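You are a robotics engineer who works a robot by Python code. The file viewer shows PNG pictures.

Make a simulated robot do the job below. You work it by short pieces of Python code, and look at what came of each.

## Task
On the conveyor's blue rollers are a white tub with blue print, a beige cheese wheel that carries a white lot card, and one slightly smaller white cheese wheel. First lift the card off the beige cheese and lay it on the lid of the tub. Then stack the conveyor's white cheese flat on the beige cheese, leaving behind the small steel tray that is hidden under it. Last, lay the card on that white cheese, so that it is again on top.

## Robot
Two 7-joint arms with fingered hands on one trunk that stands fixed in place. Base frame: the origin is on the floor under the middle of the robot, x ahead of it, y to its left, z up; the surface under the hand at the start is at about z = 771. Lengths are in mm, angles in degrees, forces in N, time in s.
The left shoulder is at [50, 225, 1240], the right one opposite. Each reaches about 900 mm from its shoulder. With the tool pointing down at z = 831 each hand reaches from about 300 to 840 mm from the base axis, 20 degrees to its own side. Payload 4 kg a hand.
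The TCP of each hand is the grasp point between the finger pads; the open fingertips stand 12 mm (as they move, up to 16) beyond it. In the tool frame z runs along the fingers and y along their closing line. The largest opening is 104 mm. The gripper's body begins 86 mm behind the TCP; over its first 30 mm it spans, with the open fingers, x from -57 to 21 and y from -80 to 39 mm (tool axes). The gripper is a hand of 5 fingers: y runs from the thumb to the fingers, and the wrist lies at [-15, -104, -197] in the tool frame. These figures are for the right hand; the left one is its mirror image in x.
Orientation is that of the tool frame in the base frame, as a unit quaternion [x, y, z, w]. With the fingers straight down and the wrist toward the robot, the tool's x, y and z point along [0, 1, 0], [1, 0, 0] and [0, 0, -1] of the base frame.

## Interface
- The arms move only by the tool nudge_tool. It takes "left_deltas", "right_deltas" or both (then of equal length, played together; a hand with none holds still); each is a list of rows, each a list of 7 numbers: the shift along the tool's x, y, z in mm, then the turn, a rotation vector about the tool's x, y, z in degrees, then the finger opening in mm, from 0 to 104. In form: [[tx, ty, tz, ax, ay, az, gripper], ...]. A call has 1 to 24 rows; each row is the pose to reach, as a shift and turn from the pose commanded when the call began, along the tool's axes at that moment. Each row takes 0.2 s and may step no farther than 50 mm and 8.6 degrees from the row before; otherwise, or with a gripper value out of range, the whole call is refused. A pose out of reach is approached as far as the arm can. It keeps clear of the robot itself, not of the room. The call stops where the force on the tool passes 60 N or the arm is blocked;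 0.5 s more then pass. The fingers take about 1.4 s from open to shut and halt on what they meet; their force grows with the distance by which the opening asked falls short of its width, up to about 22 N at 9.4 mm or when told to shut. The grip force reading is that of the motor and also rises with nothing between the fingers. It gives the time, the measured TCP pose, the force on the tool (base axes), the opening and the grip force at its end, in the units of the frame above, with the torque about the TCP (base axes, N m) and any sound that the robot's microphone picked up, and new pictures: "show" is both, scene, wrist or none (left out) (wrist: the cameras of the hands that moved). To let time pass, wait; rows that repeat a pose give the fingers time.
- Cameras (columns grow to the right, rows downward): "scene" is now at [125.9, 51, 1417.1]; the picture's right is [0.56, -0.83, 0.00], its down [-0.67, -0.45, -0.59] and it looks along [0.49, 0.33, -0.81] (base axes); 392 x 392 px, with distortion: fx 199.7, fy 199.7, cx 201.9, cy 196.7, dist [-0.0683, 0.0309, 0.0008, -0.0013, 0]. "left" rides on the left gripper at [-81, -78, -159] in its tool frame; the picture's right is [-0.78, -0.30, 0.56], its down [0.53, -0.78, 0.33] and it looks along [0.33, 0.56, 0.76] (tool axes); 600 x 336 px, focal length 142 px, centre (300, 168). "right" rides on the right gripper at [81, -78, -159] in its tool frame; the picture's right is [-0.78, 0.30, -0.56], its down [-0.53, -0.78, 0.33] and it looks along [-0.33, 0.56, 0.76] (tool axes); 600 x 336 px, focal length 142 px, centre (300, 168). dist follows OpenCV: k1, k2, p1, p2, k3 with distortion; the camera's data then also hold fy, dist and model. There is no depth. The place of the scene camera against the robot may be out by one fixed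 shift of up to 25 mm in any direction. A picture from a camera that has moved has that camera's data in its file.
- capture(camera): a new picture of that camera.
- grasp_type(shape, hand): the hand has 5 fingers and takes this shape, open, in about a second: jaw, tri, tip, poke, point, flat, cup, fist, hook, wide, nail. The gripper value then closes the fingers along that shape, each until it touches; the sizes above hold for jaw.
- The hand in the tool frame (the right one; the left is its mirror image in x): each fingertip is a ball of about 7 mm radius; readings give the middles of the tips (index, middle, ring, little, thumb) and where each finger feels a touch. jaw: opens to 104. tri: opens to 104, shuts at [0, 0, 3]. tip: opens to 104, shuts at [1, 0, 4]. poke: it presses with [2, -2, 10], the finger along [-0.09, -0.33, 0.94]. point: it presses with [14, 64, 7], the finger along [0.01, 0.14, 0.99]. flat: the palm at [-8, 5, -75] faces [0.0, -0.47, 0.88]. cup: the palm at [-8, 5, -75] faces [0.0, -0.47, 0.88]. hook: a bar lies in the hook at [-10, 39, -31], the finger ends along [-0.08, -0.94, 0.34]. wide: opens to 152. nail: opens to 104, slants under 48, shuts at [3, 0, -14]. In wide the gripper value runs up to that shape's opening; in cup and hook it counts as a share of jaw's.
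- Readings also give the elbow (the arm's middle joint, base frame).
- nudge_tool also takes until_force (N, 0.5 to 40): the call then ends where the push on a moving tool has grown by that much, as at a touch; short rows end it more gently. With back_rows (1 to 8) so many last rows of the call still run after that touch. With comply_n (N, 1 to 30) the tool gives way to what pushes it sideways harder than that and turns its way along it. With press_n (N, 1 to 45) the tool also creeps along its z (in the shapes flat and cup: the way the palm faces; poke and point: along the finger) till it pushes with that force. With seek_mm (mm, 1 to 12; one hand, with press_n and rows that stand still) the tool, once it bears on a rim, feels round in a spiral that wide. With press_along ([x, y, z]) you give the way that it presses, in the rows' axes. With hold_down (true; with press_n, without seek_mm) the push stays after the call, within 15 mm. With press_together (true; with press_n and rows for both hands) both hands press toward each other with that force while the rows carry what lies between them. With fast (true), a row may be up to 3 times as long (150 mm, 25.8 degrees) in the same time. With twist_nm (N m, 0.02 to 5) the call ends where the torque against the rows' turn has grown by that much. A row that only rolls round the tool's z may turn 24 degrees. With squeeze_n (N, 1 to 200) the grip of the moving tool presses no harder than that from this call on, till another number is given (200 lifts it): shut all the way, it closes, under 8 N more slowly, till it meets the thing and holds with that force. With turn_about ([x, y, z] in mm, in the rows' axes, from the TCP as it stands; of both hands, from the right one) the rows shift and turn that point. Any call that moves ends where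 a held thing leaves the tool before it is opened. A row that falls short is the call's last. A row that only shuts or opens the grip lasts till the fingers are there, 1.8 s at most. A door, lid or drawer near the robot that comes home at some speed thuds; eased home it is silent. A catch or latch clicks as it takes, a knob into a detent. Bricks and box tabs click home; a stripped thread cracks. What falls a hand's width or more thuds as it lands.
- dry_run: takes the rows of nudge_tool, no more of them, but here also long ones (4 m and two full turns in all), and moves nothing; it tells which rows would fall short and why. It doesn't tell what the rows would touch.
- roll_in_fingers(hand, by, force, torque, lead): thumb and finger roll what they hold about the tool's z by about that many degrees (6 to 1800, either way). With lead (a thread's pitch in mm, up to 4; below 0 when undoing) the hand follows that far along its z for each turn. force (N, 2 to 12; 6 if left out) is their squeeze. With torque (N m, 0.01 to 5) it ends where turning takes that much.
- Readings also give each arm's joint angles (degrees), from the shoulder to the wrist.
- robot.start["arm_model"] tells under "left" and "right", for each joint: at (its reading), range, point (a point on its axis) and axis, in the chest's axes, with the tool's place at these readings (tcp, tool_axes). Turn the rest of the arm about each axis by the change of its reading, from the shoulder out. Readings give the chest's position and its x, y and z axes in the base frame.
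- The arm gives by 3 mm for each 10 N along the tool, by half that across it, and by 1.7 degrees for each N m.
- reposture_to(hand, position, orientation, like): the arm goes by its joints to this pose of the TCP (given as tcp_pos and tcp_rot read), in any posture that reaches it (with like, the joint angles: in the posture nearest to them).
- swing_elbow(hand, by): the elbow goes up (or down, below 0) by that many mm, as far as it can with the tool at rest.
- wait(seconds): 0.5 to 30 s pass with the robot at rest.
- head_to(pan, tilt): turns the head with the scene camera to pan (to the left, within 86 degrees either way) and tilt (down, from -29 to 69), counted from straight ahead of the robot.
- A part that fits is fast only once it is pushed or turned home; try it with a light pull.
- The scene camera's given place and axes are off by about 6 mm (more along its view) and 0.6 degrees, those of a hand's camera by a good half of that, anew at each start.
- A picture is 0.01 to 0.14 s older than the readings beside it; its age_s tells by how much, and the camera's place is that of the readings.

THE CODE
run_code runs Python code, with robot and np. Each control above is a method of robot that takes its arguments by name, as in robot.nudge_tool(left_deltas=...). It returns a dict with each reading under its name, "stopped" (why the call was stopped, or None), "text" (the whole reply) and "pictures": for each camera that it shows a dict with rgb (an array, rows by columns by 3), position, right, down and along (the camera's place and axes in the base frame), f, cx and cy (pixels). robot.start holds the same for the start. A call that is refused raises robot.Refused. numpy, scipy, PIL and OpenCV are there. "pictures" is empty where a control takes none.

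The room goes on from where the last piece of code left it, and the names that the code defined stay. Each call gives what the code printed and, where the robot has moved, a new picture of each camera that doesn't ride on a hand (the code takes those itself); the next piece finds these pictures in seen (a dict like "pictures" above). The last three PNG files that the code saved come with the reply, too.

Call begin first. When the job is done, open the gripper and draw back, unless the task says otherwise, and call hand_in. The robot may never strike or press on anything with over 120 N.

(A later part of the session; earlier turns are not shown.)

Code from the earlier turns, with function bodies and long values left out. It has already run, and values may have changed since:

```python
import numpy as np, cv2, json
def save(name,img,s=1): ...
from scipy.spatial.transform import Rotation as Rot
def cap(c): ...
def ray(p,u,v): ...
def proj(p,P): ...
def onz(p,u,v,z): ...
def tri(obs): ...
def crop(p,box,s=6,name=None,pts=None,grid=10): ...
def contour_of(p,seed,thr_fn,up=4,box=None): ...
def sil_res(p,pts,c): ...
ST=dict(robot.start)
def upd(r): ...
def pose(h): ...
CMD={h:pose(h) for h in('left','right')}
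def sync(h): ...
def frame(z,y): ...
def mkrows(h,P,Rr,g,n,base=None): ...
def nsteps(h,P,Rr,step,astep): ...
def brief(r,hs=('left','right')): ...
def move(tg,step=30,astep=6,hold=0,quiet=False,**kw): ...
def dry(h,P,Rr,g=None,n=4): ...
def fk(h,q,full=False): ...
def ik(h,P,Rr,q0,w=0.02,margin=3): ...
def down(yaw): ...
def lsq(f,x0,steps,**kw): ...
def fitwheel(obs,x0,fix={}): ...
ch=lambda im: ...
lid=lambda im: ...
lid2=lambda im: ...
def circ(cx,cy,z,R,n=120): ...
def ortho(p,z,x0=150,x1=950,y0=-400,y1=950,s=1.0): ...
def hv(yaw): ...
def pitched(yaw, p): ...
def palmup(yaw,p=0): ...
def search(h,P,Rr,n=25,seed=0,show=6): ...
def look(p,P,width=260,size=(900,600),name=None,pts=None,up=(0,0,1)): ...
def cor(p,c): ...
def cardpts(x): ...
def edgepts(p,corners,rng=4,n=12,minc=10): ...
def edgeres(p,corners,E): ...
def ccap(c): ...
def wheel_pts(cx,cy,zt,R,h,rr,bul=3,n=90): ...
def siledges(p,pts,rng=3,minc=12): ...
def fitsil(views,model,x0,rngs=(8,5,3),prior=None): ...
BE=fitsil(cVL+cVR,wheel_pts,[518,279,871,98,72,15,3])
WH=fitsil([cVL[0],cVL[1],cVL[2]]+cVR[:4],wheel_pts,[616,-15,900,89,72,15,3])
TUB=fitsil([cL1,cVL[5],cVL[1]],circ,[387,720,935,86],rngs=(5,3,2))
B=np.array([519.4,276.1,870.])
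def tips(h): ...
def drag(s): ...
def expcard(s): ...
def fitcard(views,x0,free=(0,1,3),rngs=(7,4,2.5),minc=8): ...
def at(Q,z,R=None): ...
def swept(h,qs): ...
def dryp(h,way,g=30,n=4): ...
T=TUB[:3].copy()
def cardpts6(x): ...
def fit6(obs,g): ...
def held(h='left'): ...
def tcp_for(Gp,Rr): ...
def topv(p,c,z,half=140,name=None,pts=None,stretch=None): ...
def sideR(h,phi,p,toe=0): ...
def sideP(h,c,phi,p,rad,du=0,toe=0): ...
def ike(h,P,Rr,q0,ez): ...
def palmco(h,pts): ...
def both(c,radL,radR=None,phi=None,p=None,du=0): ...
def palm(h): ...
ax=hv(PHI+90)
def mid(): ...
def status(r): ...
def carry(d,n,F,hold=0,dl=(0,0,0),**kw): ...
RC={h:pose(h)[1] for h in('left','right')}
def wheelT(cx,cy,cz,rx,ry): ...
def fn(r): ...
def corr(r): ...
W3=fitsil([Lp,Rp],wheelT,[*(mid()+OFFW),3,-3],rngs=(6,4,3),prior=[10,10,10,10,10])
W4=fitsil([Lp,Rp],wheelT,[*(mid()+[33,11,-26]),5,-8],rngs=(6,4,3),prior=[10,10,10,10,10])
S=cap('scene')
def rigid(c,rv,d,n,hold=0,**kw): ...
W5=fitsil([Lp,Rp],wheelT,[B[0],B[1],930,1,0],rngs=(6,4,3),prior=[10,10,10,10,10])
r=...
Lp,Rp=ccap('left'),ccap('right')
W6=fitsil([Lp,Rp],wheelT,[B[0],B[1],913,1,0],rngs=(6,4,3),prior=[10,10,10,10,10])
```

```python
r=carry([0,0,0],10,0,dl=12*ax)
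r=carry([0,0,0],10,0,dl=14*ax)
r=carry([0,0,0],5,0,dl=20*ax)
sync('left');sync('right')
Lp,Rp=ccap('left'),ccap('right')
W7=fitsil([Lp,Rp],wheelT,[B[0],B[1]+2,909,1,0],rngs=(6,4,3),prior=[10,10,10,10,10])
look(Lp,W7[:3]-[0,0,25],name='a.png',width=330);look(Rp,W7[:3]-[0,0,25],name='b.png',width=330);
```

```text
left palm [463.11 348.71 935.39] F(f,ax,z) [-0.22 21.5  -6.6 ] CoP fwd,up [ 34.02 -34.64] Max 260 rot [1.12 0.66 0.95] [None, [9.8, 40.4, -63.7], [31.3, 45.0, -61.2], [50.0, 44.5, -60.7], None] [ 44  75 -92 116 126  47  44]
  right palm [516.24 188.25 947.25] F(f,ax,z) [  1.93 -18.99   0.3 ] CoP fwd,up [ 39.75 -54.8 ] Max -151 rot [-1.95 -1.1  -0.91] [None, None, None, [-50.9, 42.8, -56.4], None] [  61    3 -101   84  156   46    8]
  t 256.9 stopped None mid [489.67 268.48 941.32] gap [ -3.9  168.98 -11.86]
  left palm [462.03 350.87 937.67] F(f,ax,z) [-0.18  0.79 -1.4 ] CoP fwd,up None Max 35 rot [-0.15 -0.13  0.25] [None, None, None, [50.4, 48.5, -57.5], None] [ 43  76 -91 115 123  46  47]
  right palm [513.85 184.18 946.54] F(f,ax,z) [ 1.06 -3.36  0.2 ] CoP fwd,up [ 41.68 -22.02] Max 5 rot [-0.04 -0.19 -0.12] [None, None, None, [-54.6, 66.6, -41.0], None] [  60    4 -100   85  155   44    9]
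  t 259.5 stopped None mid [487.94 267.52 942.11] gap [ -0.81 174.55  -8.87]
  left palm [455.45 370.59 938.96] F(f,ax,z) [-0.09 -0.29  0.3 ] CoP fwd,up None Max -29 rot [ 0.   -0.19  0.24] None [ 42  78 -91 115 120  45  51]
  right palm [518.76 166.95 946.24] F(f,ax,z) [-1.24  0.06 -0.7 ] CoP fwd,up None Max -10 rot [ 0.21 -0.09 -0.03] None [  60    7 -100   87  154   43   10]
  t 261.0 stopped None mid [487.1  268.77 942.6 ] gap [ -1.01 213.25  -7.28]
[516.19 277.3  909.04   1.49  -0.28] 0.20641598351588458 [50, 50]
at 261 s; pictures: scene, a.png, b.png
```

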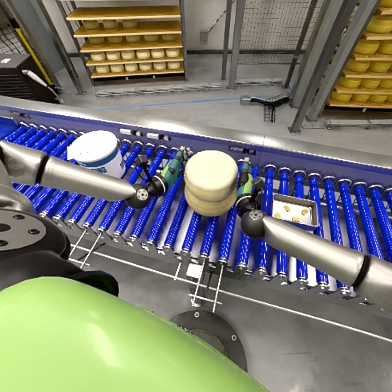

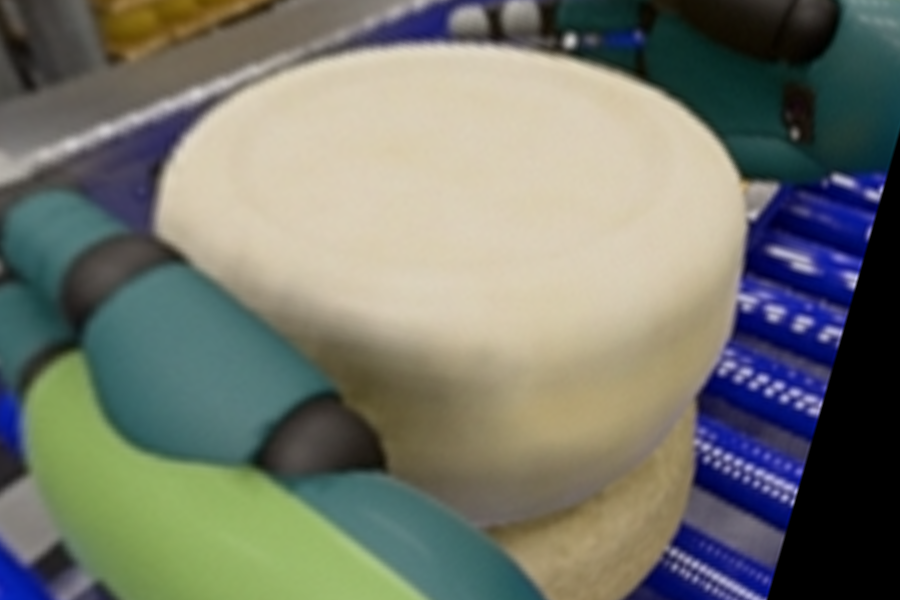

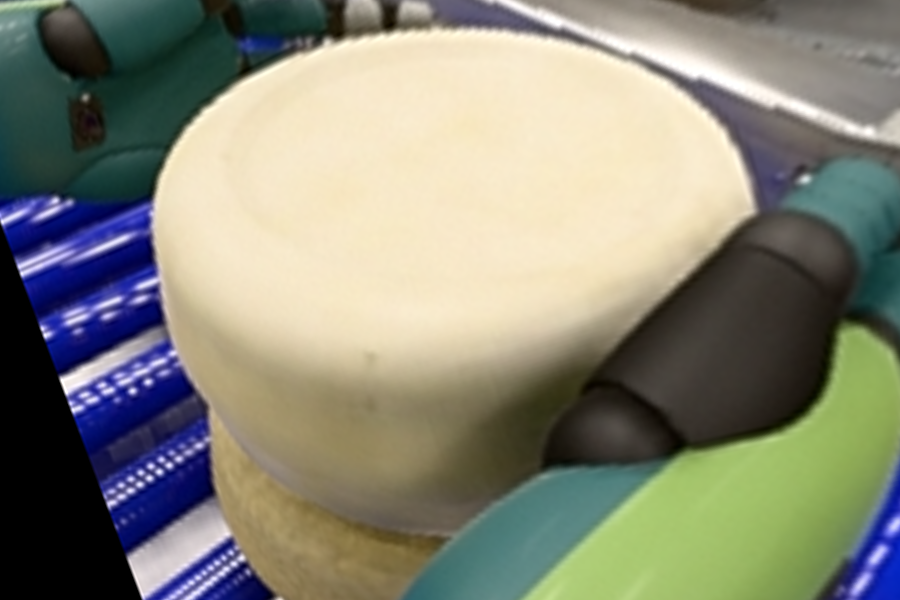

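```python
move({'left':(CMD['left'][0]+35*ax+[0,0,20],None,0),'right':(CMD['right'][0]-70*ax+[0,0,20],None,0)},step=12,quiet=True)
r=move({'left':(CMD['left'][0]+40*ax+[0,0,110],None,0),'right':(CMD['right'][0]-190*ax+[0,0,90],None,0)},step=20)
tl=np.array([330,650,1080.]);Rl=pitched(10,80)
ql,e,el=ike('left',tl,Rl,[70,115,-90,110,90,-35,0],1270);print(ql,e);swept('left',np.linspace(ST['left_joint angles'],ql,6))
tr=np.array([520,20,1080.]);Rr_=pitched(40,55)
qr,e,el=ike('right',tr,Rr_,[55,40,-80,125,0,-46,70],1130);print(qr,e);swept('right',np.linspace(ST['right_joint angles'],qr,6))
```

```text
t 265.5 stopped None
  left [ 484.8  387.7 1071.4] F [0.3, -0.6, 0.3] M [-0.01, 0.0, 0.02] op 0.0 gf 0.1 q [ 47 100 -82 125 122  28  59] el [  21  572 1270]
  right [ 606.7   -7.7 1055.7] F [-0.2, -0.4, -0.7] M [0.0, 0.01, -0.02] op 95.8 gf 0.1 q [  83   43 -108  105  154   23   25] el [ 318 -451 1205]
   ["left joints allow a turn about the tool's z of: [310.0, -120.0]", "right joints allow a turn about the tool's z of: [160.0, -310.0]"]
[ 80.68 122.47 -83.45 106.34 101.11 -40.67  -9.15] 2.235641435696978e-13
[ 47 100 -82 125 122  28  59] tcp [ 484.  388. 1072.] el [  19.  573. 1271.] wr [ 271.  454. 1094.]
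[ 54 105 -82 121 118  15  45] tcp [ 481.  419. 1076.] el [  -6.  569. 1283.] wr [ 276.  494. 1128.]
[ 61 109 -83 117 114   1  31] tcp [ 465.  466. 1076.] el [ -33.  562. 1289.] wr [ 271.  534. 1164.]
[ 67 114 -83 114 110 -13  18] tcp [ 436.  524. 1077.] el [ -62.  554. 1289.] wr [ 255.  572. 1199.]
[ 74 118 -83 110 105 -27   4] tcp [ 391.  589. 1078.] el [ -91.  544. 1283.] wr [ 229.  608. 1231.]
[ 81 122 -83 106 101 -41  -9] tcp [ 330.  650. 1080.] el [-119.  531. 1270.] wr [ 192.  641. 1256.]
[ 65.6   40.56 -74.13 125.05  19.29 -48.84  58.33] 4.664856024127091e-13
[  83   43 -108  105  154   23   25] tcp [ 605.   -8. 1054.] el [ 315. -450. 1203.] wr [ 466. -180. 1086.]
[  80   43 -101  109  127    8   31] tcp [ 518.   54. 1078.] el [ 315. -447. 1189.] wr [ 449. -158. 1103.]
[ 76  42 -94 113 100  -6  38] tcp [ 450.   76. 1067.] el [ 314. -445. 1174.] wr [ 431. -140. 1121.]
[ 73  42 -88 117  73 -20  45] tcp [ 431.   72. 1043.] el [ 312. -442. 1159.] wr [ 414. -128. 1141.]
[ 69  41 -81 121  46 -35  52] tcp [ 463.   53. 1039.] el [ 309. -440. 1145.] wr [ 396. -121. 1162.]
[ 66  41 -74 125  19 -49  58] tcp [ 520.   20. 1080.] el [ 305. -438. 1130.] wr [ 378. -119. 1182.]
at 265 s; pictures: scene
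```

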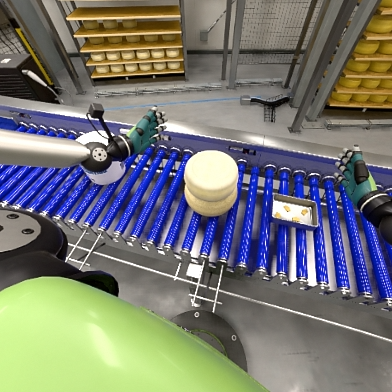

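```python
upd(robot.grasp_type(shape='jaw',hand='right'));move({'right':(None,None,20)},quiet=True)
for h,P,Rr,q in(('left',tl,Rl,ql),('right',tr,Rr_,qr)):
    r=upd(robot.reposture_to(hand=h,position=list(map(float,P)),orientation=list(map(float,Rr.as_quat())),like=list(map(float,q))));brief(r,[h]);sync(h)
Ls1,Rs1=ccap('left'),ccap('right')
move({'left':([370,790,1010],down(35),0),'right':([480,-10,960],pitched(45,45),20)},step=20)
Lp,Rs2=ccap('left'),ccap('right')
W8=fitsil([Ls1,Rs1,Rs2],lambda x,y,z:wheel_pts(x,y,z,*WH[3:]),[517,277,951],rngs=(5,3))
B8=fitsil([Ls1,Rs1,Rs2],lambda x,y,z:wheel_pts(x,y,z,*BE[3:]),BE[:3],rngs=(3,2))
topv(Lp,T,933,name='a.png',stretch=(150,245));look(Rs2,[518,276,875],width=340,name='b.png',pts=np.r_[wheel_pts(*W8,*WH[3:])[::6]]);
```

```text
t 270.6 stopped None
  left [ 329.7  651.3 1080.4] F [0.1, -0.9, -0.5] M [-0.03, -0.04, 0.01] op 0.0 gf 0.0 q [ 78 123 -82 106 102 -39 -10] el [-117  532 1279]
t 274.2 stopped None
  right [ 519.7   20.3 1080.1] F [-0.3, 0.5, 0.0] M [0.01, 0.02, 0.02] op 18.1 gf 0.1 q [ 64  40 -72 125  20 -50  57] el [ 305 -435 1121]
t 276.5 stopped None
  left [ 370.6  788.6 1008.9] F [-1.1, 0.1, 0.9] M [-0.02, 0.01, 0.01] op 0.0 gf 0.0 q [ 70 102 -82  75  92 -43   9] el [  -2  571 1262]
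  right [479.8 -10.3 960.4] F [0.5, -0.4, -0.3] M [-0.05, 0.0, -0.05] op 18.1 gf 0.1 q [ 31  46 -64 122 -15 -23  64] el [ 189 -468 1029]
   ["left joints allow a turn about the tool's z of: [60.0, -130.0]", "right joints allow a turn about the tool's z of: [110.0, -290.0]"]
[519.36 280.16 952.5 ] 0.47364736247247585 [31, 67, 79]
[519.44 275.65 867.67] 0.30161019204292744 [31, 40, 40]
at 276 s; pictures: scene, a.png, b.png
```

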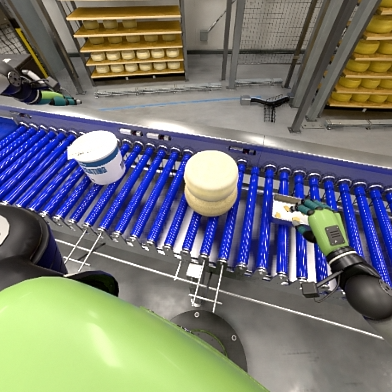

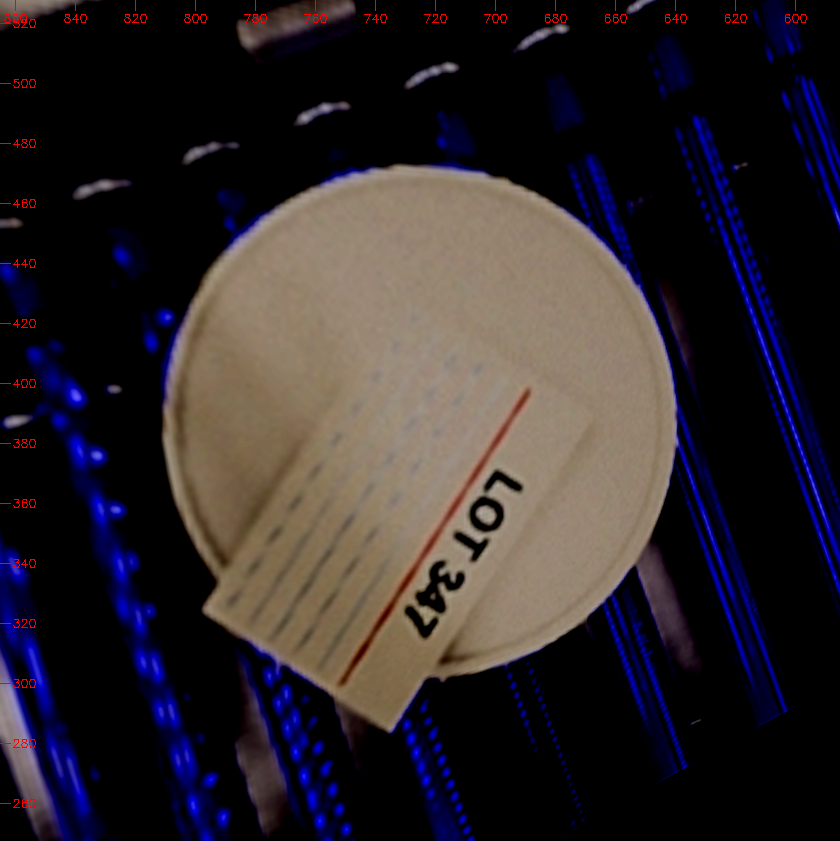

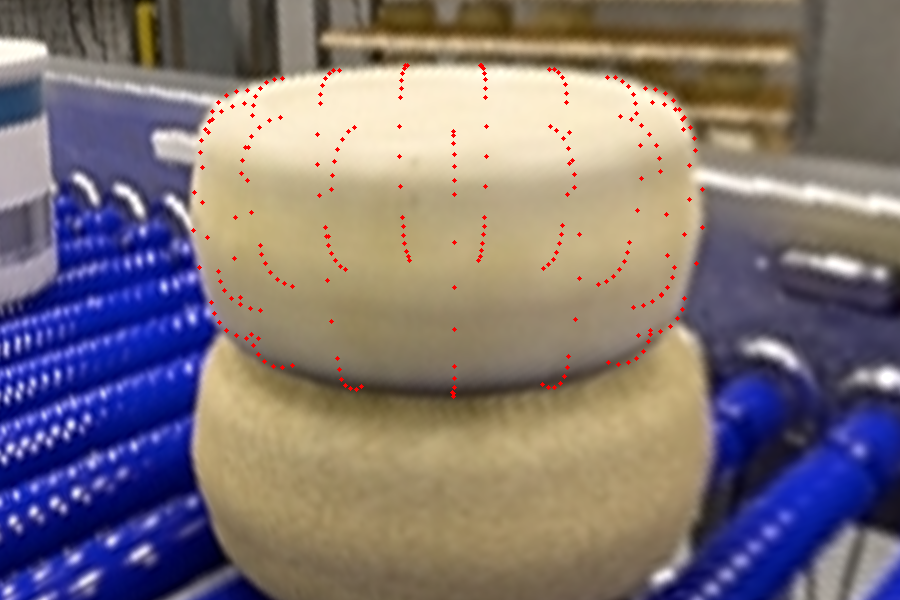

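```python
move({'left':([320,740,1050],pitched(20,80),0)},step=20,quiet=True)
mt=np.array(ST['left_fingertips'][1]);print(ST['left_fingertips'])
Q=np.array([372,725,0.])
for yaw in(-20,0,20,40,60):
    Rf=pitched(yaw,82);q,e=ik('left',at(Q,940),Rf,ST['left_joint angles'],w=.05);print(yaw,q.round(),round(e,2),fk('left',q,True)[2][[3,5]].round().tolist())
```

```text
[[-11.6, 96.0, -23.6], [10.1, 106.4, -19.1], [32.8, 98.4, -23.4], [55.5, 74.7, -35.6], [-40.7, 56.6, -48.1]]
-20 [ 122.  112. -129.   59.  132.  -65.  -85.] 0.2 [[-42.0, 556.0, 1169.0], [154.0, 809.0, 1087.0]]
0 [ 107.  122. -120.   83.  120.  -41.  -57.] 0.09 [[-110.0, 532.0, 1180.0], [138.0, 730.0, 1087.0]]
20 [  76.  119. -111.  101.   88.  -11.    3.] 0.15 [[-102.0, 540.0, 1270.0], [151.0, 650.0, 1087.0]]
40 [ 117.  129. -127.  113.   39.  -46.   45.] 0.16 [[-130.0, 508.0, 1136.0], [190.0, 579.0, 1087.0]]
60 [  95.  109. -122.  116.   26.  -60.   94.] 0.19 [[-50.0, 561.0, 1220.0], [251.0, 525.0, 1087.0]]
at 278 s; pictures: scene
```

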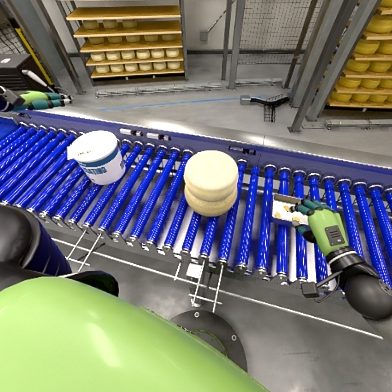

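```python
Rf=pitched(50,80);dn=list(map(float,Rf.inv().apply([0,0,-1])))
move({'left':(at(Q,1000),Rf,0)},step=20,astep=5)
move({'left':(at(Q,946),Rf,0)},step=10,quiet=True);print(tips('left'))
r=move({'left':(at(Q,928),Rf,0)},step=1,until_force=2.0,quiet=True);print(r.get('left_touch'),tips('left')[1])
r=move({'left':(None,Rf,0)},hold=2,press_n=3,press_along=dn,quiet=True);t0=tips('left')[1];print(r.get('left_touch'),t0)
r=move({'left':(CMD['left'][0]+[-12,-1.5,0],Rf,0)},step=2,press_n=3,press_along=dn);print(r.get('left_touch'),tips('left')[1])
d=t0+[-26,-3,0]-tips('left')[1];d[2]=0
r=move({'left':(CMD['left'][0]+d,Rf,0)},step=2,press_n=3,press_along=dn);print(r.get('left_touch'),tips('left')[1])
move({'left':(CMD['left'][0]+[0,0,12],Rf,0)},step=2,quiet=True);sync('left')
move({'left':(CMD['left'][0]+[0,0,80],Rf,0)},step=15,quiet=True)
move({'left':([350,790,1010],down(35),0)},step=20)
Lp=ccap('left');topv(Lp,T-[30,0,0],934,name='a.png',pts=np.r_[circ(*TUB,n=40)]);topv(Lp,T-[30,0,0],934,name='b.png',stretch=(150,245))
```

```text
t 279.9 stopped None
  left [315.2 640.1 962.6] F [-0.5, 0.1, -0.9] M [-0.02, 0.0, -0.02] op 0.0 gf 0.0 q [  80  118 -104  120   32  -49   81] el [ -95  543 1260]
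   ["left joints allow a turn about the tool's z of: [40.0, -110.0]"]
[[382.99 700.61 948.52]
 [373.57 723.05 945.83]
 [350.68 731.16 948.68]
 [316.91 726.45 956.63]
 [377.36 649.01 965.99]]
t 284.9 stopped stopped in row 14 (left hand): the force on the tool changed by as much as was asked; the commanded pose now lies on the row's line, as far along as the tool got
  left [315.7 639.1 898. ] F [0.7, -0.1, 1.7] M [0.17, -0.08, 0.0] op 0.0 gf 0.0 q [  84  113 -117  116   19  -46   94] el [ -65  554 1244]
   ["left joints allow a turn about the tool's z of: [340.0, -110.0]", "stopped in row 14 (left hand): the force on the tool changed by as much as was asked; the commanded pose now lies on the row's line, as far along as the tool got"]
[None, [11.2, 105.8, -14.9], None, None, None] [372.68 722.82 937.68]
[None, [10.0, 106.5, -15.2], None, None, None] [373.77 723.35 936.13]
t 287.9 stopped None
  left [304.1 636.3 898.8] F [1.2, 0.1, 3.9] M [0.27, -0.17, -0.03] op 0.0 gf 0.1 q [  83  114 -117  117   18  -46   93] el [ -78  552 1244]
   ["left joints allow a turn about the tool's z of: [340.0, -110.0]"]
[None, [10.6, 104.2, -13.9], None, None, None] [360.92 720.1  936.3 ]
t 289.8 stopped None
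  left [292.1 637.1 899.6] F [2.5, -0.1, 5.4] M [0.47, -0.29, -0.11] op 0.0 gf 0.0 q [  82  116 -117  118   18  -45   93] el [ -91  548 1249]
   ["left joints allow a turn about the tool's z of: [340.0, -110.0]"]
[None, [9.4, 104.1, -13.1], None, None, None] [347.68 719.86 935.85]
OFF left 4.0 0.7
t 291.4 stopped None
  left [288.8 635.8 909.7] F [0.1, -0.5, 0.0] M [-0.02, -0.04, -0.01] op 0.0 gf 0.2 q [  81  117 -114  119   21  -45   90] el [ -94  546 1253]
   ["left joints allow a turn about the tool's z of: [340.0, -110.0]"]
t 295.3 stopped None
  left [ 351.5  791.5 1008.8] F [0.7, -0.2, -0.7] M [0.01, 0.0, 0.0] op 0.0 gf 0.1 q [ 70 105 -83  76  93 -42   8] el [ -14  565 1264]
   ["left joints allow a turn about the tool's z of: [70.0, -140.0]"]
at 295 s; pictures: scene, a.png, b.png
```

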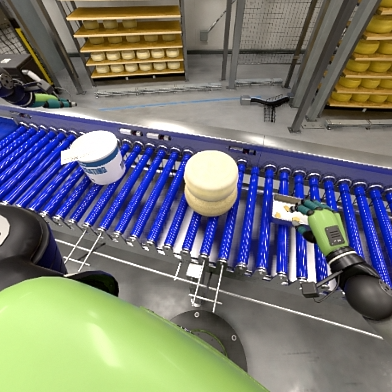

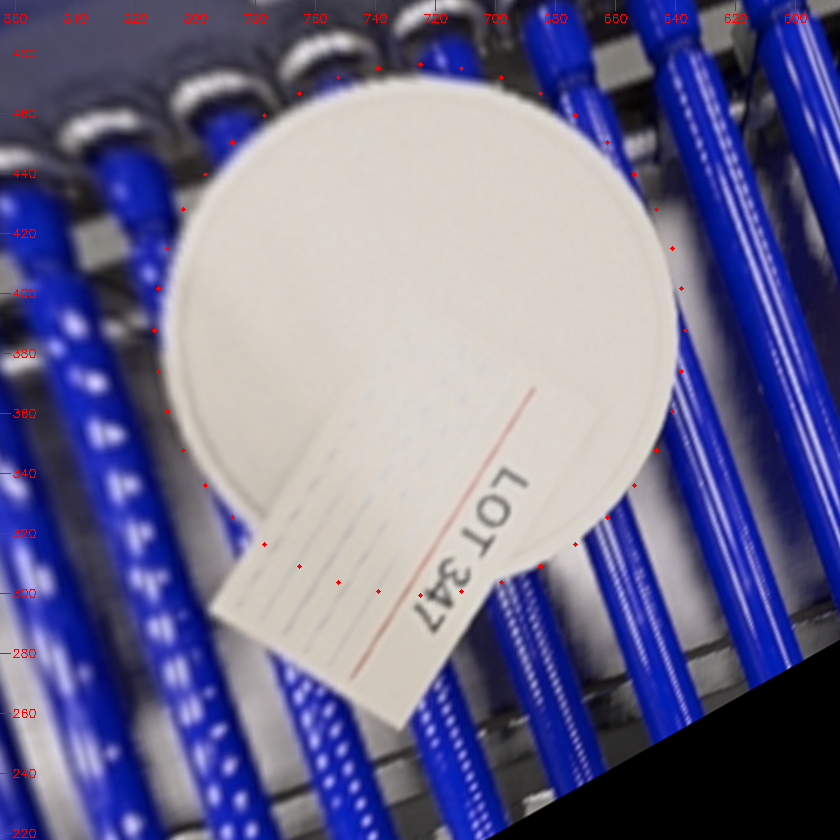

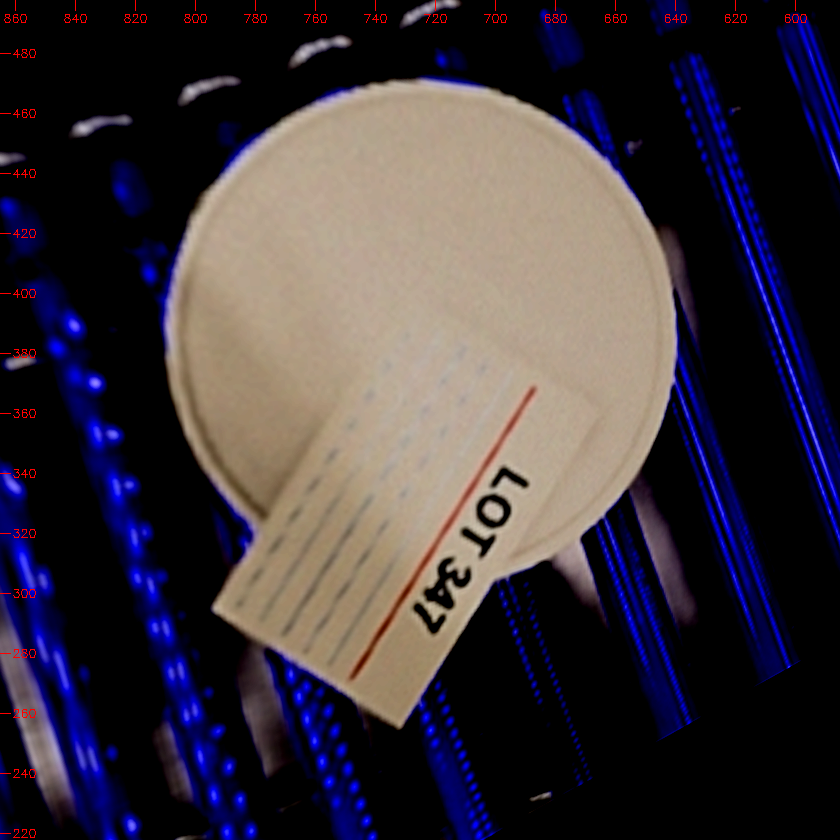

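```python
c0=np.array([255,731.5,933.5]);G2=c0+19.5*hv(-32.5)+18.5*hv(57.5);PSI=15;Ru=palmup(PSI);ap=hv(PSI)
upd(robot.grasp_type(shape='tri',hand='left'))
move({'left':([270,730,1090],pitched(20,76),26)},step=20)
tp=G2-50*ap+[0,0,130]
q,e,el=ike('left',tp,Ru,[45,130,-90,115,-20,-15,-60],1380);print(q,e,el)
swept('left',np.linspace(ST['left_joint angles'],q,6))
for ez in(1250,1300,1340):
    print(ike('left',G2,Ru,q,ez))
```

```text
t 298.1 stopped None
  left [ 271.7  730.7 1088.6] F [0.1, -0.3, 0.4] M [-0.03, 0.0, 0.03] op 26.7 gf 0.1 q [ 82 128 -86  98 107 -38 -17] el [-150  511 1271]
   ["left joints allow a turn about the tool's z of: [120.0, -10.0]"]
[  52.61  135.3   -99.92  106.58   24.73   18.74 -110.  ] 1.231921738241324e-12 [-139.48  485.47 1380.  ]
[ 82 128 -86  98 107 -38 -17] tcp [ 271.  732. 1089.] el [-149.  513. 1269.] wr [ 126.  695. 1256.]
[ 76 130 -89 100  91 -26 -35] tcp [ 239.  787. 1072.] el [-152.  508. 1290.] wr [ 118.  689. 1232.]
[ 70 131 -91 101  74 -15 -54] tcp [ 222.  819. 1078.] el [-153.  502. 1312.] wr [ 105.  682. 1211.]
[ 64 132 -94 103  58  -4 -73] tcp [ 224.  820. 1090.] el [-151.  497. 1335.] wr [  89.  675. 1193.]
[ 58 134 -97 105  41   7 -91] tcp [ 235.  787. 1088.] el [-147.  491. 1357.] wr [  69.  667. 1178.]
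[  53  135 -100  107   25   19 -110] tcp [ 233.  724. 1064.] el [-139.  485. 1380.] wr [  46.  658. 1168.]
(array([  82.8 ,  121.25, -123.73,   94.41,   13.03,   10.91, -110.24]), np.float64(5.221588881056654e-13), array([-118.22,  533.14, 1250.  ]))
(array([  58.99,  114.82, -115.27,   94.41,   64.19,   19.91, -150.77]), np.float64(5.35054738598459e-12), array([ -67.  ,  550.57, 1300.  ]))
(array([  16.58,  110.61,  -92.3 ,   94.41,   87.56,   36.92, -159.7 ]), np.float64(3.3507053250452336e-13), array([  18.72,  559.96, 1340.  ]))
at 298 s; pictures: scene
```

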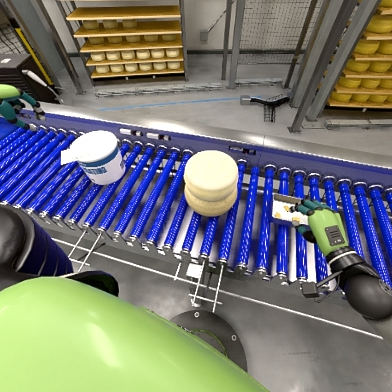

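```python
PSI=-3;Ru=palmup(PSI);ap=hv(PSI);tp=G2-50*ap+[0,0,130]
q,e,el=ike('left',tp,Ru,[52,130,-100,100,20,35,-110],1340);print(q,e,el)
swept('left',np.linspace(ST['left_joint angles'],q,5))
assert e<1 and min(fk('left',qq)[0][2] for qq in np.linspace(ST['left_joint angles'],q,9))>1030
r=upd(robot.reposture_to(hand='left',position=list(map(float,tp)),orientation=list(map(float,Ru.as_quat())),like=list(map(float,q))));brief(r,['left']);sync('left')
move({'left':(G2-50*ap+[0,0,50],Ru,26),'right':([440,120,1090],pitched(60,45),20)},step=20,quiet=True)
r=move({'left':(G2-50*ap,Ru,26)},step=8,until_force=5);print(tips('left'))
Lp=ccap('left');Rp=ccap('right')
cp=cardpts([*(c0+63.8*hv(-32.5)+38.3*hv(57.5)),-32.5,127.6,76.6])
look(Lp,G2,width=200,name='a.png',pts=np.r_[cp,[G2],tips('left')]);look(Rp,G2,width=300,name='b.png',pts=np.r_[cp,[G2],tips('left')]);
```

```text
[  60.25  129.69 -101.59   88.66    2.01   43.06 -100.71] 2.4801914720298168e-12 [-133.71  507.15 1340.  ]
[ 82 128 -86  98 107 -38 -17] tcp [ 271.  732. 1089.] el [-149.  513. 1269.] wr [ 126.  695. 1256.]
[ 77 129 -90  96  81 -17 -38] tcp [ 239.  837. 1097.] el [-148.  511. 1287.] wr [ 112.  707. 1227.]
[ 71 129 -94  93  55   3 -59] tcp [ 239.  871. 1133.] el [-145.  510. 1305.] wr [  91.  718. 1202.]
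[ 66 129 -98  91  28  23 -80] tcp [ 257.  828. 1129.] el [-140.  509. 1323.] wr [  65.  727. 1182.]
[  60  130 -102   89    2   43 -101] tcp [ 231.  739. 1063.] el [-134.  507. 1340.] wr [  34.  735. 1168.]
t 301.2 stopped None
  left [ 230.9  739.5 1063.4] F [0.6, -0.7, -1.1] M [0.0, 0.0, -0.03] op 26.6 gf 0.0 q [  61  130 -102   89    1   43 -100] el [-137  505 1339]
t 305.9 stopped None
  left [232.1 739.9 934.3] F [-0.3, 0.2, -0.2] M [0.02, -0.03, 0.01] op 26.6 gf 0.0 q [  82  121 -126   79    4   40 -113] el [-116  535 1250]
   ["left joints allow a turn about the tool's z of: [60.0, -40.0]"]
[[236.86 747.21 913.6 ]
 [234.74 729.91 914.51]
 [174.7  718.05 940.97]
 [167.73 706.85 944.17]
 [234.75 739.26 955.1 ]]
at 306 s; pictures: scene, a.png, b.png
```

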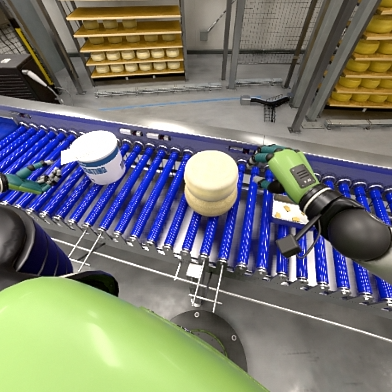

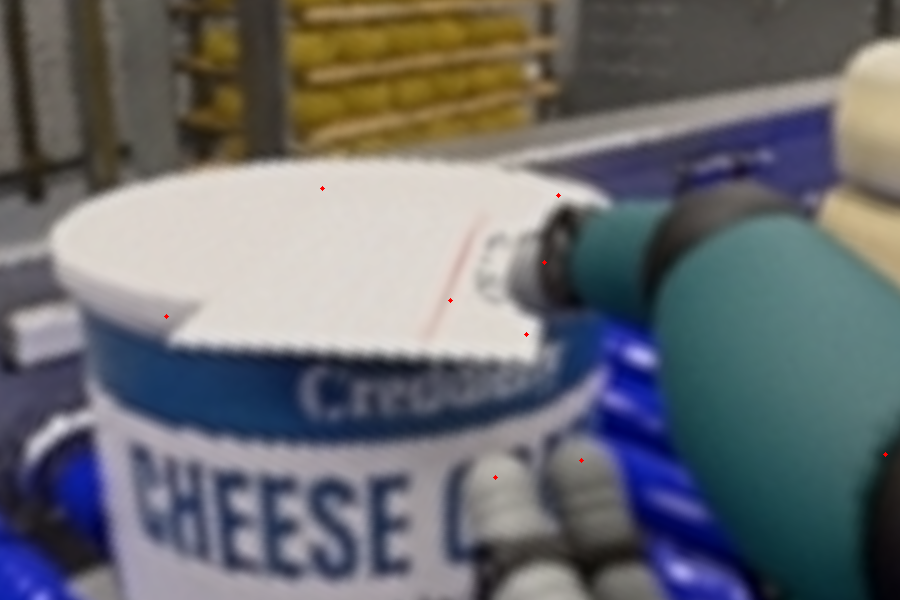

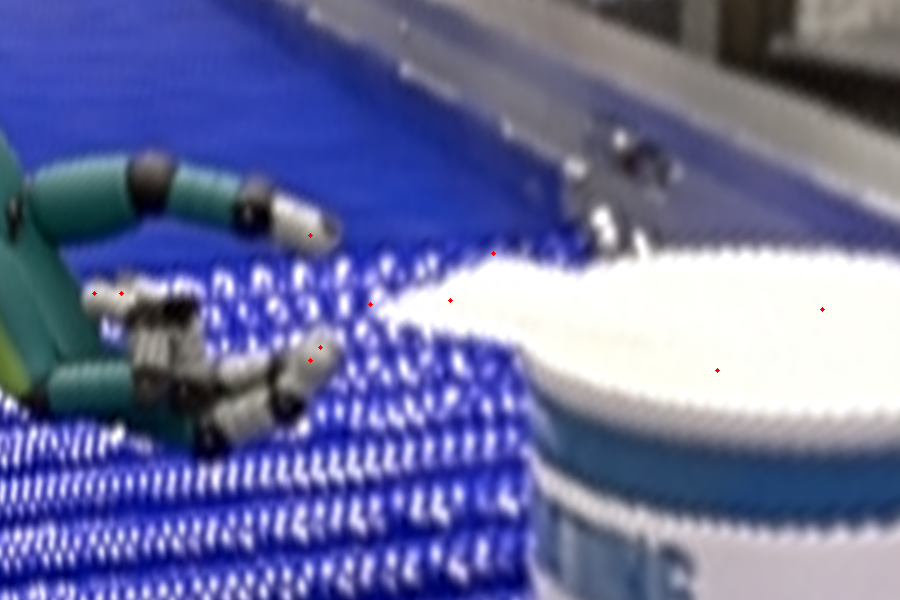

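```python
G2=G2+[0.5,-1,-3.2]
move({'left':(G2-50*ap,Ru,26)},step=2,quiet=True)
r=move({'left':(G2-4*ap,Ru,26)},step=4,until_force=2.5);print(r.get('left_touch'),tips('left'))
Lb=ccap('left');look(Lb,G2,width=170,name='a.png',pts=np.r_[[G2],tips('left')])
if not r['stopped']:
    r=move({'left':(None,None,12)},squeeze_n=7,quiet=True);print(r.get('left_touch'))
    r=move({'left':(None,None,0)},squeeze_n=7,hold=6);print(r.get('left_touch'),r['left_fingertips'])
    Lp=ccap('left');Rp=ccap('right')
    look(Lp,G2,width=170,name='b.png',pts=np.r_[[G2],tips('left')]);look(Rp,G2+[30,0,0],width=300,name='c.png');
```

```text
t 309.5 stopped None
  left [278.9 736.6 929. ] F [-0.1, -0.4, -0.2] M [0.01, 0.03, 0.01] op 26.6 gf 0.0 q [  82  116 -126   80    5   36 -111] el [ -92  547 1250]
   ["left joints allow a turn about the tool's z of: [60.0, -70.0]"]
None [[283.66 743.9  908.29]
 [281.59 726.6  909.23]
 [221.56 714.59 935.63]
 [214.62 703.36 938.84]
 [281.53 735.99 949.81]]
None
t 312.6 stopped None
  left [278.7 736.7 929. ] F [0.0, -0.9, -0.1] M [0.0, 0.0, -0.01] op 0.0 gf 7.0 q [  82  116 -126   80    5   36 -111] el [ -92  547 1250]
   ["left joints allow a turn about the tool's z of: [60.0, -70.0]"]
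[[-8.0, -0.8, 3.6], [9.1, 0.0, 3.2], None, None, [0.1, -0.9, 3.1]] [[-8.0, 3.8, 3.6], [8.5, 4.7, 3.5], [25.2, -7.2, -62.8], [36.2, -7.5, -68.4], [-0.5, -7.8, 2.6]]
at 313 s; pictures: scene, a.png, b.png, c.png
```

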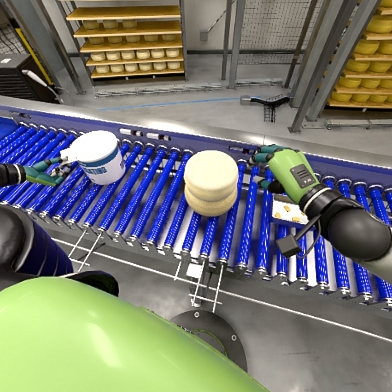

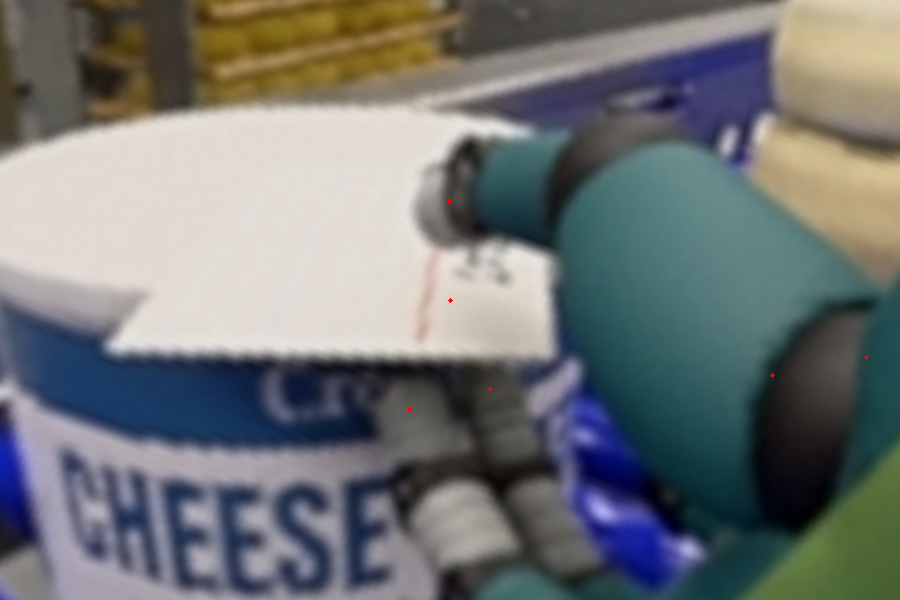

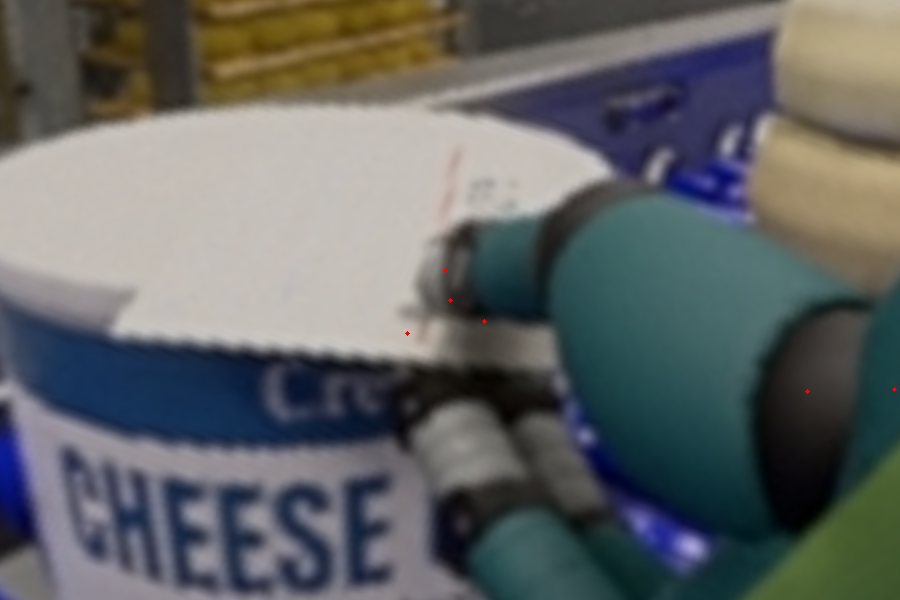

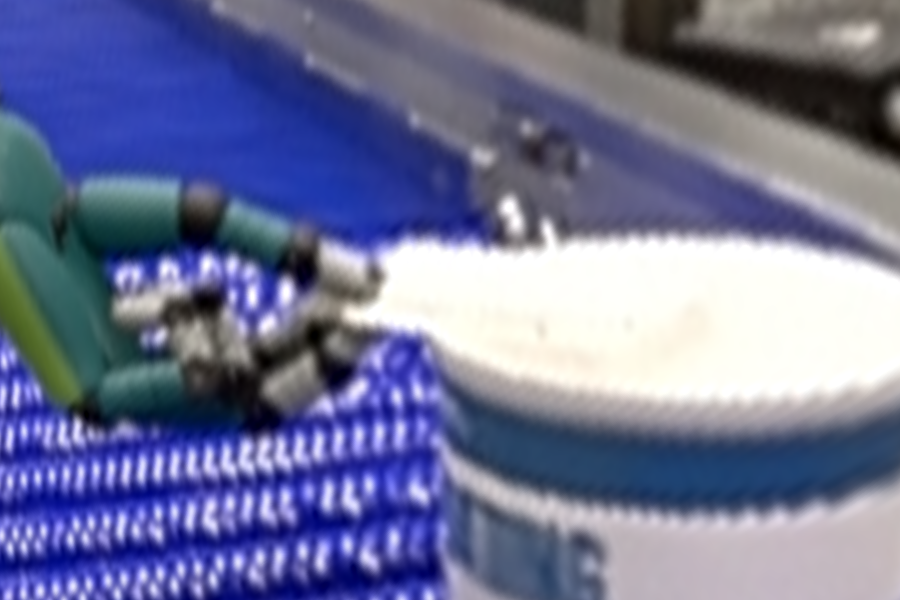

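```python
r=move({'left':(CMD['left'][0]+[0,0,35],None,0)},step=5,hold=3);print(r.get('left_touch'))
Lp=ccap('left');look(Lp,G2+[20,0,35],width=200,name='a.png')
ok=r.get('left_touch') and all(r['left_touch'][i] is not None for i in(0,1,4))
W=np.array([519,279.,953]);PSI=-35;Ru=palmup(PSI);G3=W-103*hv(PSI)
dryp('left',[(CMD['left'][0]+[0,0,55],CMD['left'][1]),(tcp_for(G3+[0,0,65],Ru),Ru),(tcp_for(G3,Ru),Ru),(tcp_for(G3,Ru)-55*hv(PSI),Ru)],g=0)
if ok:
    move({'left':(CMD['left'][0]+[0,0,55],None,0),'right':([490,0,1050],pitched(42,50),20)},step=12,quiet=True)
    r=move({'left':(tcp_for(G3+[0,0,55],Ru),Ru,0)},step=14,astep=3);print(r.get('left_touch'))
    Lp=ccap('left');Rp=ccap('right')
    VLq=look(Lp,G3+[30,-20,45],width=220,name='b.png');VRq=look(Rp,G3+[40,-30,30],width=260,name='c.png')
```

```text
t 314.7 stopped None
  left [278.7 736.4 964.7] F [-0.7, 0.1, 0.1] M [0.0, -0.01, 0.01] op 0.0 gf 6.8 q [  75  119 -117   83    2   36 -106] el [ -98  541 1272]
   ["left joints allow a turn about the tool's z of: [70.0, -70.0]"]
[[-8.2, -1.8, 2.8], [8.6, 0.4, 2.1], None, None, [-0.1, -0.8, 3.4]]
every row is in reach
left fingertips at the last pose, as now bent (base frame): [[395.0, 376.0, 947.0], [386.0, 362.0, 946.0], [320.0, 389.0, 956.0], [309.0, 382.0, 956.0], [390.0, 370.0, 958.0]]
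t 324.6 stopped None
  left [ 432.5  339.5 1005.8] F [-0.7, -1.3, -0.9] M [0.04, -0.03, 0.03] op 0.0 gf 6.8 q [ 21 105 -58 129 -19   1 -85] el [  36  568 1311]
   ["left joints allow a turn about the tool's z of: [170.0, -360.0]"]
[[-8.0, -0.9, 2.5], [9.1, -0.2, 3.1], None, None, [-1.6, -1.3, 3.6]]
at 325 s; pictures: scene, a.png, b.png, c.png
```

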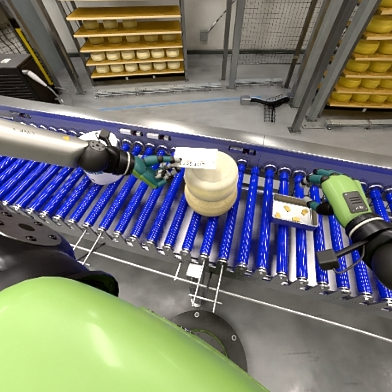

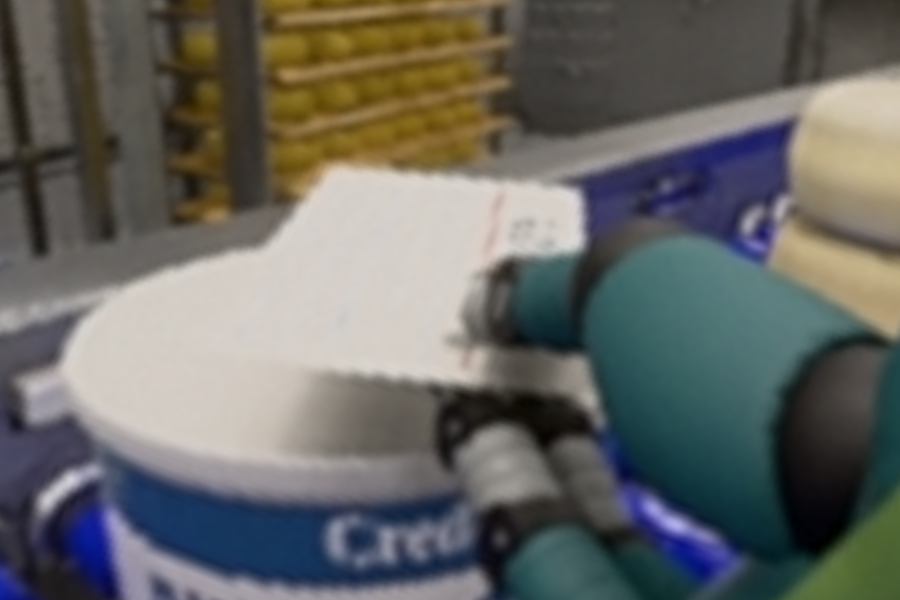

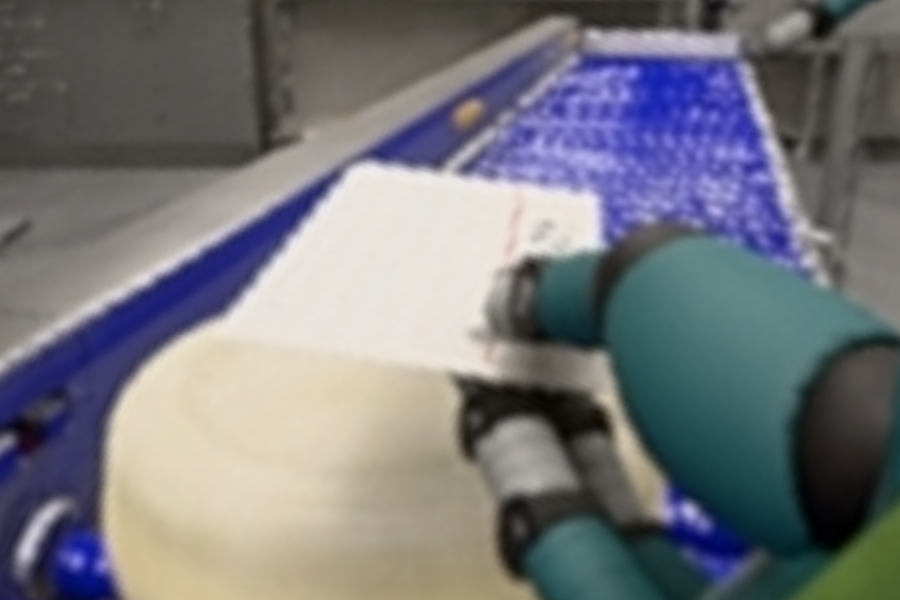

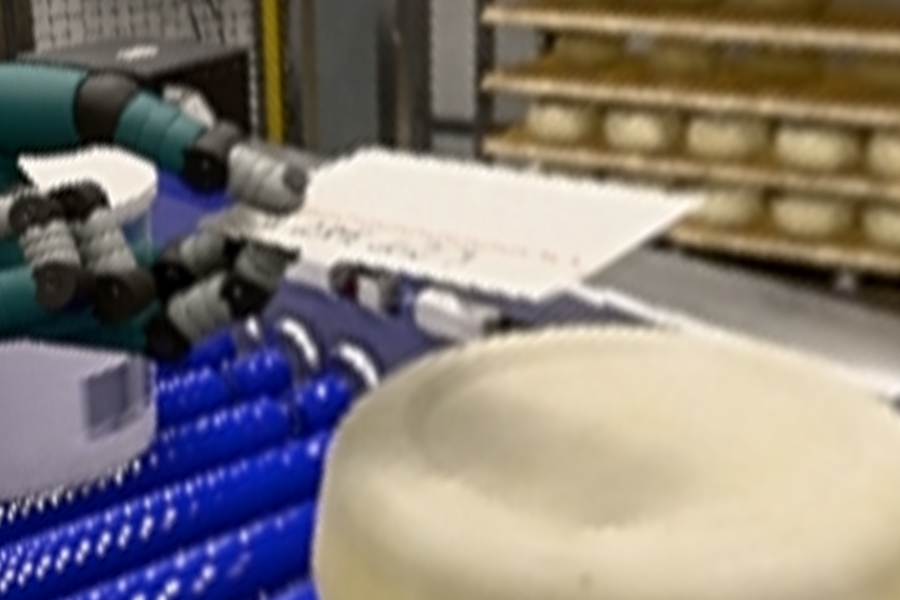

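```python
p,rr=pose('left')
h2=fit6([(VLq,{1:(600,197),2:(357,162),3:(212,335)}),(VRq,{1:(535,299),2:(708,197),3:(370,150),0:(218,228)})],[475,310,1012,115,-3,-3])
CT=rr.inv().apply(cardpts6(h2)-p);print(CT,CT.mean(0))
Rlev=Rot.from_rotvec(np.radians([-h2[4],-h2[5],0]))*Ru
print('z offs',(Rlev.apply(CT)-Rlev.apply([0,-1,3.5]))[:,2])
dirc=Rlev.apply(CT.mean(0)-[0,-1,3.5]);print('dir of card centre',np.degrees(np.arctan2(dirc[1],dirc[0])),np.linalg.norm(dirc))
G3=W-102*hv(PSI+3)
r=move({'left':(tcp_for(G3+[0,0,12],Rlev),Rlev,0)},step=6,astep=1.5,until_force=3);print(r.get('left_touch'),held(),np.linalg.norm((held().mean(0)-W)[:2]))
Lp=ccap('left');Rp=ccap('right')
look(Lp,G3+[30,-20,5],width=220,name='a.png',pts=held());look(Rp,G3+[40,-30,0],width=260,name='b.png',pts=held());
```

```text
card6 [ 472.14  307.64 1007.58  115.41    0.04   -7.16] 3.39
[[  4.8    5.9  -23.27]
 [ 68.54  -1.04  87.05]
 [  2.39  -9.47 124.74]
 [-61.35  -2.54  14.42]] [ 3.6  -1.79 50.73]
z offs [-3.77 -3.52 -3.75 -4.01]
dir of card centre -39.4975777534782 47.376582550041256
t 326.7 stopped None
  left [430.7 336.3 962.1] F [0.0, 0.1, -1.4] M [0.01, 0.0, 0.03] op 0.0 gf 6.8 q [ -5 105 -37 126 -18   1 -82] el [  74  568 1314]
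   ["left joints allow a turn about the tool's z of: [210.0, -310.0]"]
[[-8.8, -0.3, 2.8], [8.4, 0.2, 3.0], None, None, [-1.1, -1.6, 3.2]] [[408.32 345.74 959.02]
 [462.46 230.2  958.98]
 [531.82 262.69 958.69]
 [477.69 378.24 958.73]] 55.043767489615675
at 327 s; pictures: scene, a.png, b.png
```

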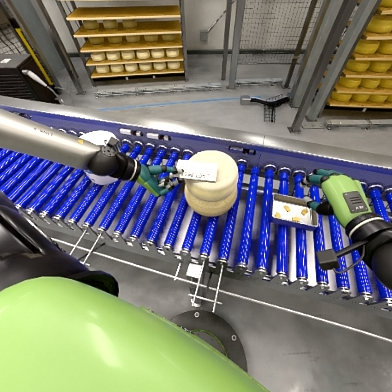

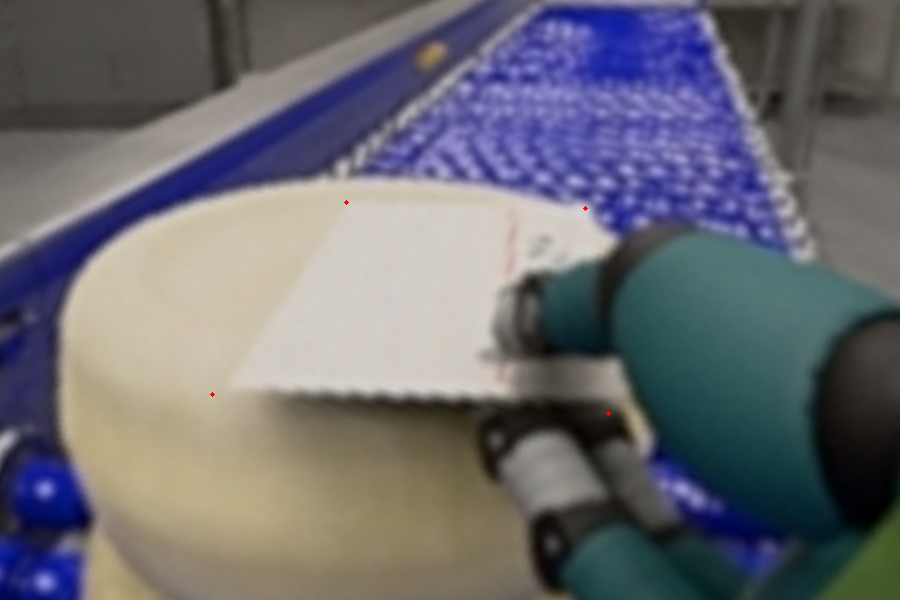

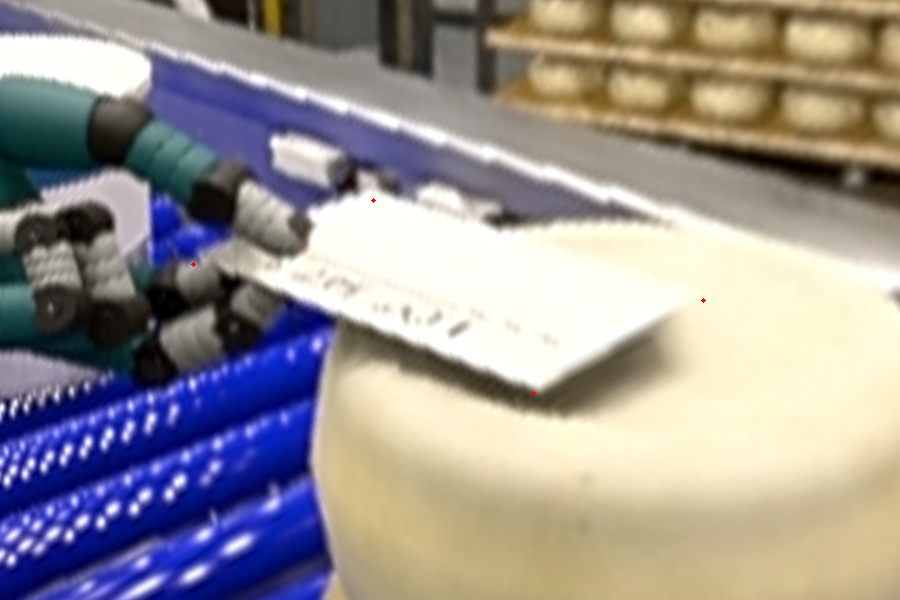

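```python
r=move({'left':(CMD['left'][0]+2.5*hv(PSI)+[0,0,-8.5],None,0)},step=1.2,until_force=2);print(r.get('left_touch'),held(),np.linalg.norm((held().mean(0)-W)[:2]))
Lp=ccap('left');Rp=ccap('right')
look(Lp,G3+[30,-20,5],width=220,name='a.png',pts=held());look(Rp,G3+[40,-30,0],width=260,name='b.png',pts=held());
```

```text
t 328.6 stopped None
  left [432.3 333.5 955.4] F [0.1, 0.0, 0.0] M [-0.01, -0.05, -0.02] op 0.0 gf 7.3 q [ -9 104 -34 125 -18   0 -82] el [  75  570 1308]
   ["left joints allow a turn about the tool's z of: [210.0, -310.0]"]
[[-7.5, -1.0, 2.7], [9.2, -0.2, 2.0], None, None, [-0.9, -1.8, 3.0]] [[409.89 342.84 952.27]
 [464.53 227.54 952.38]
 [533.75 260.34 952.21]
 [479.11 375.65 952.1 ]] 52.30910861504873
at 329 s; pictures: scene, a.png, b.png
```

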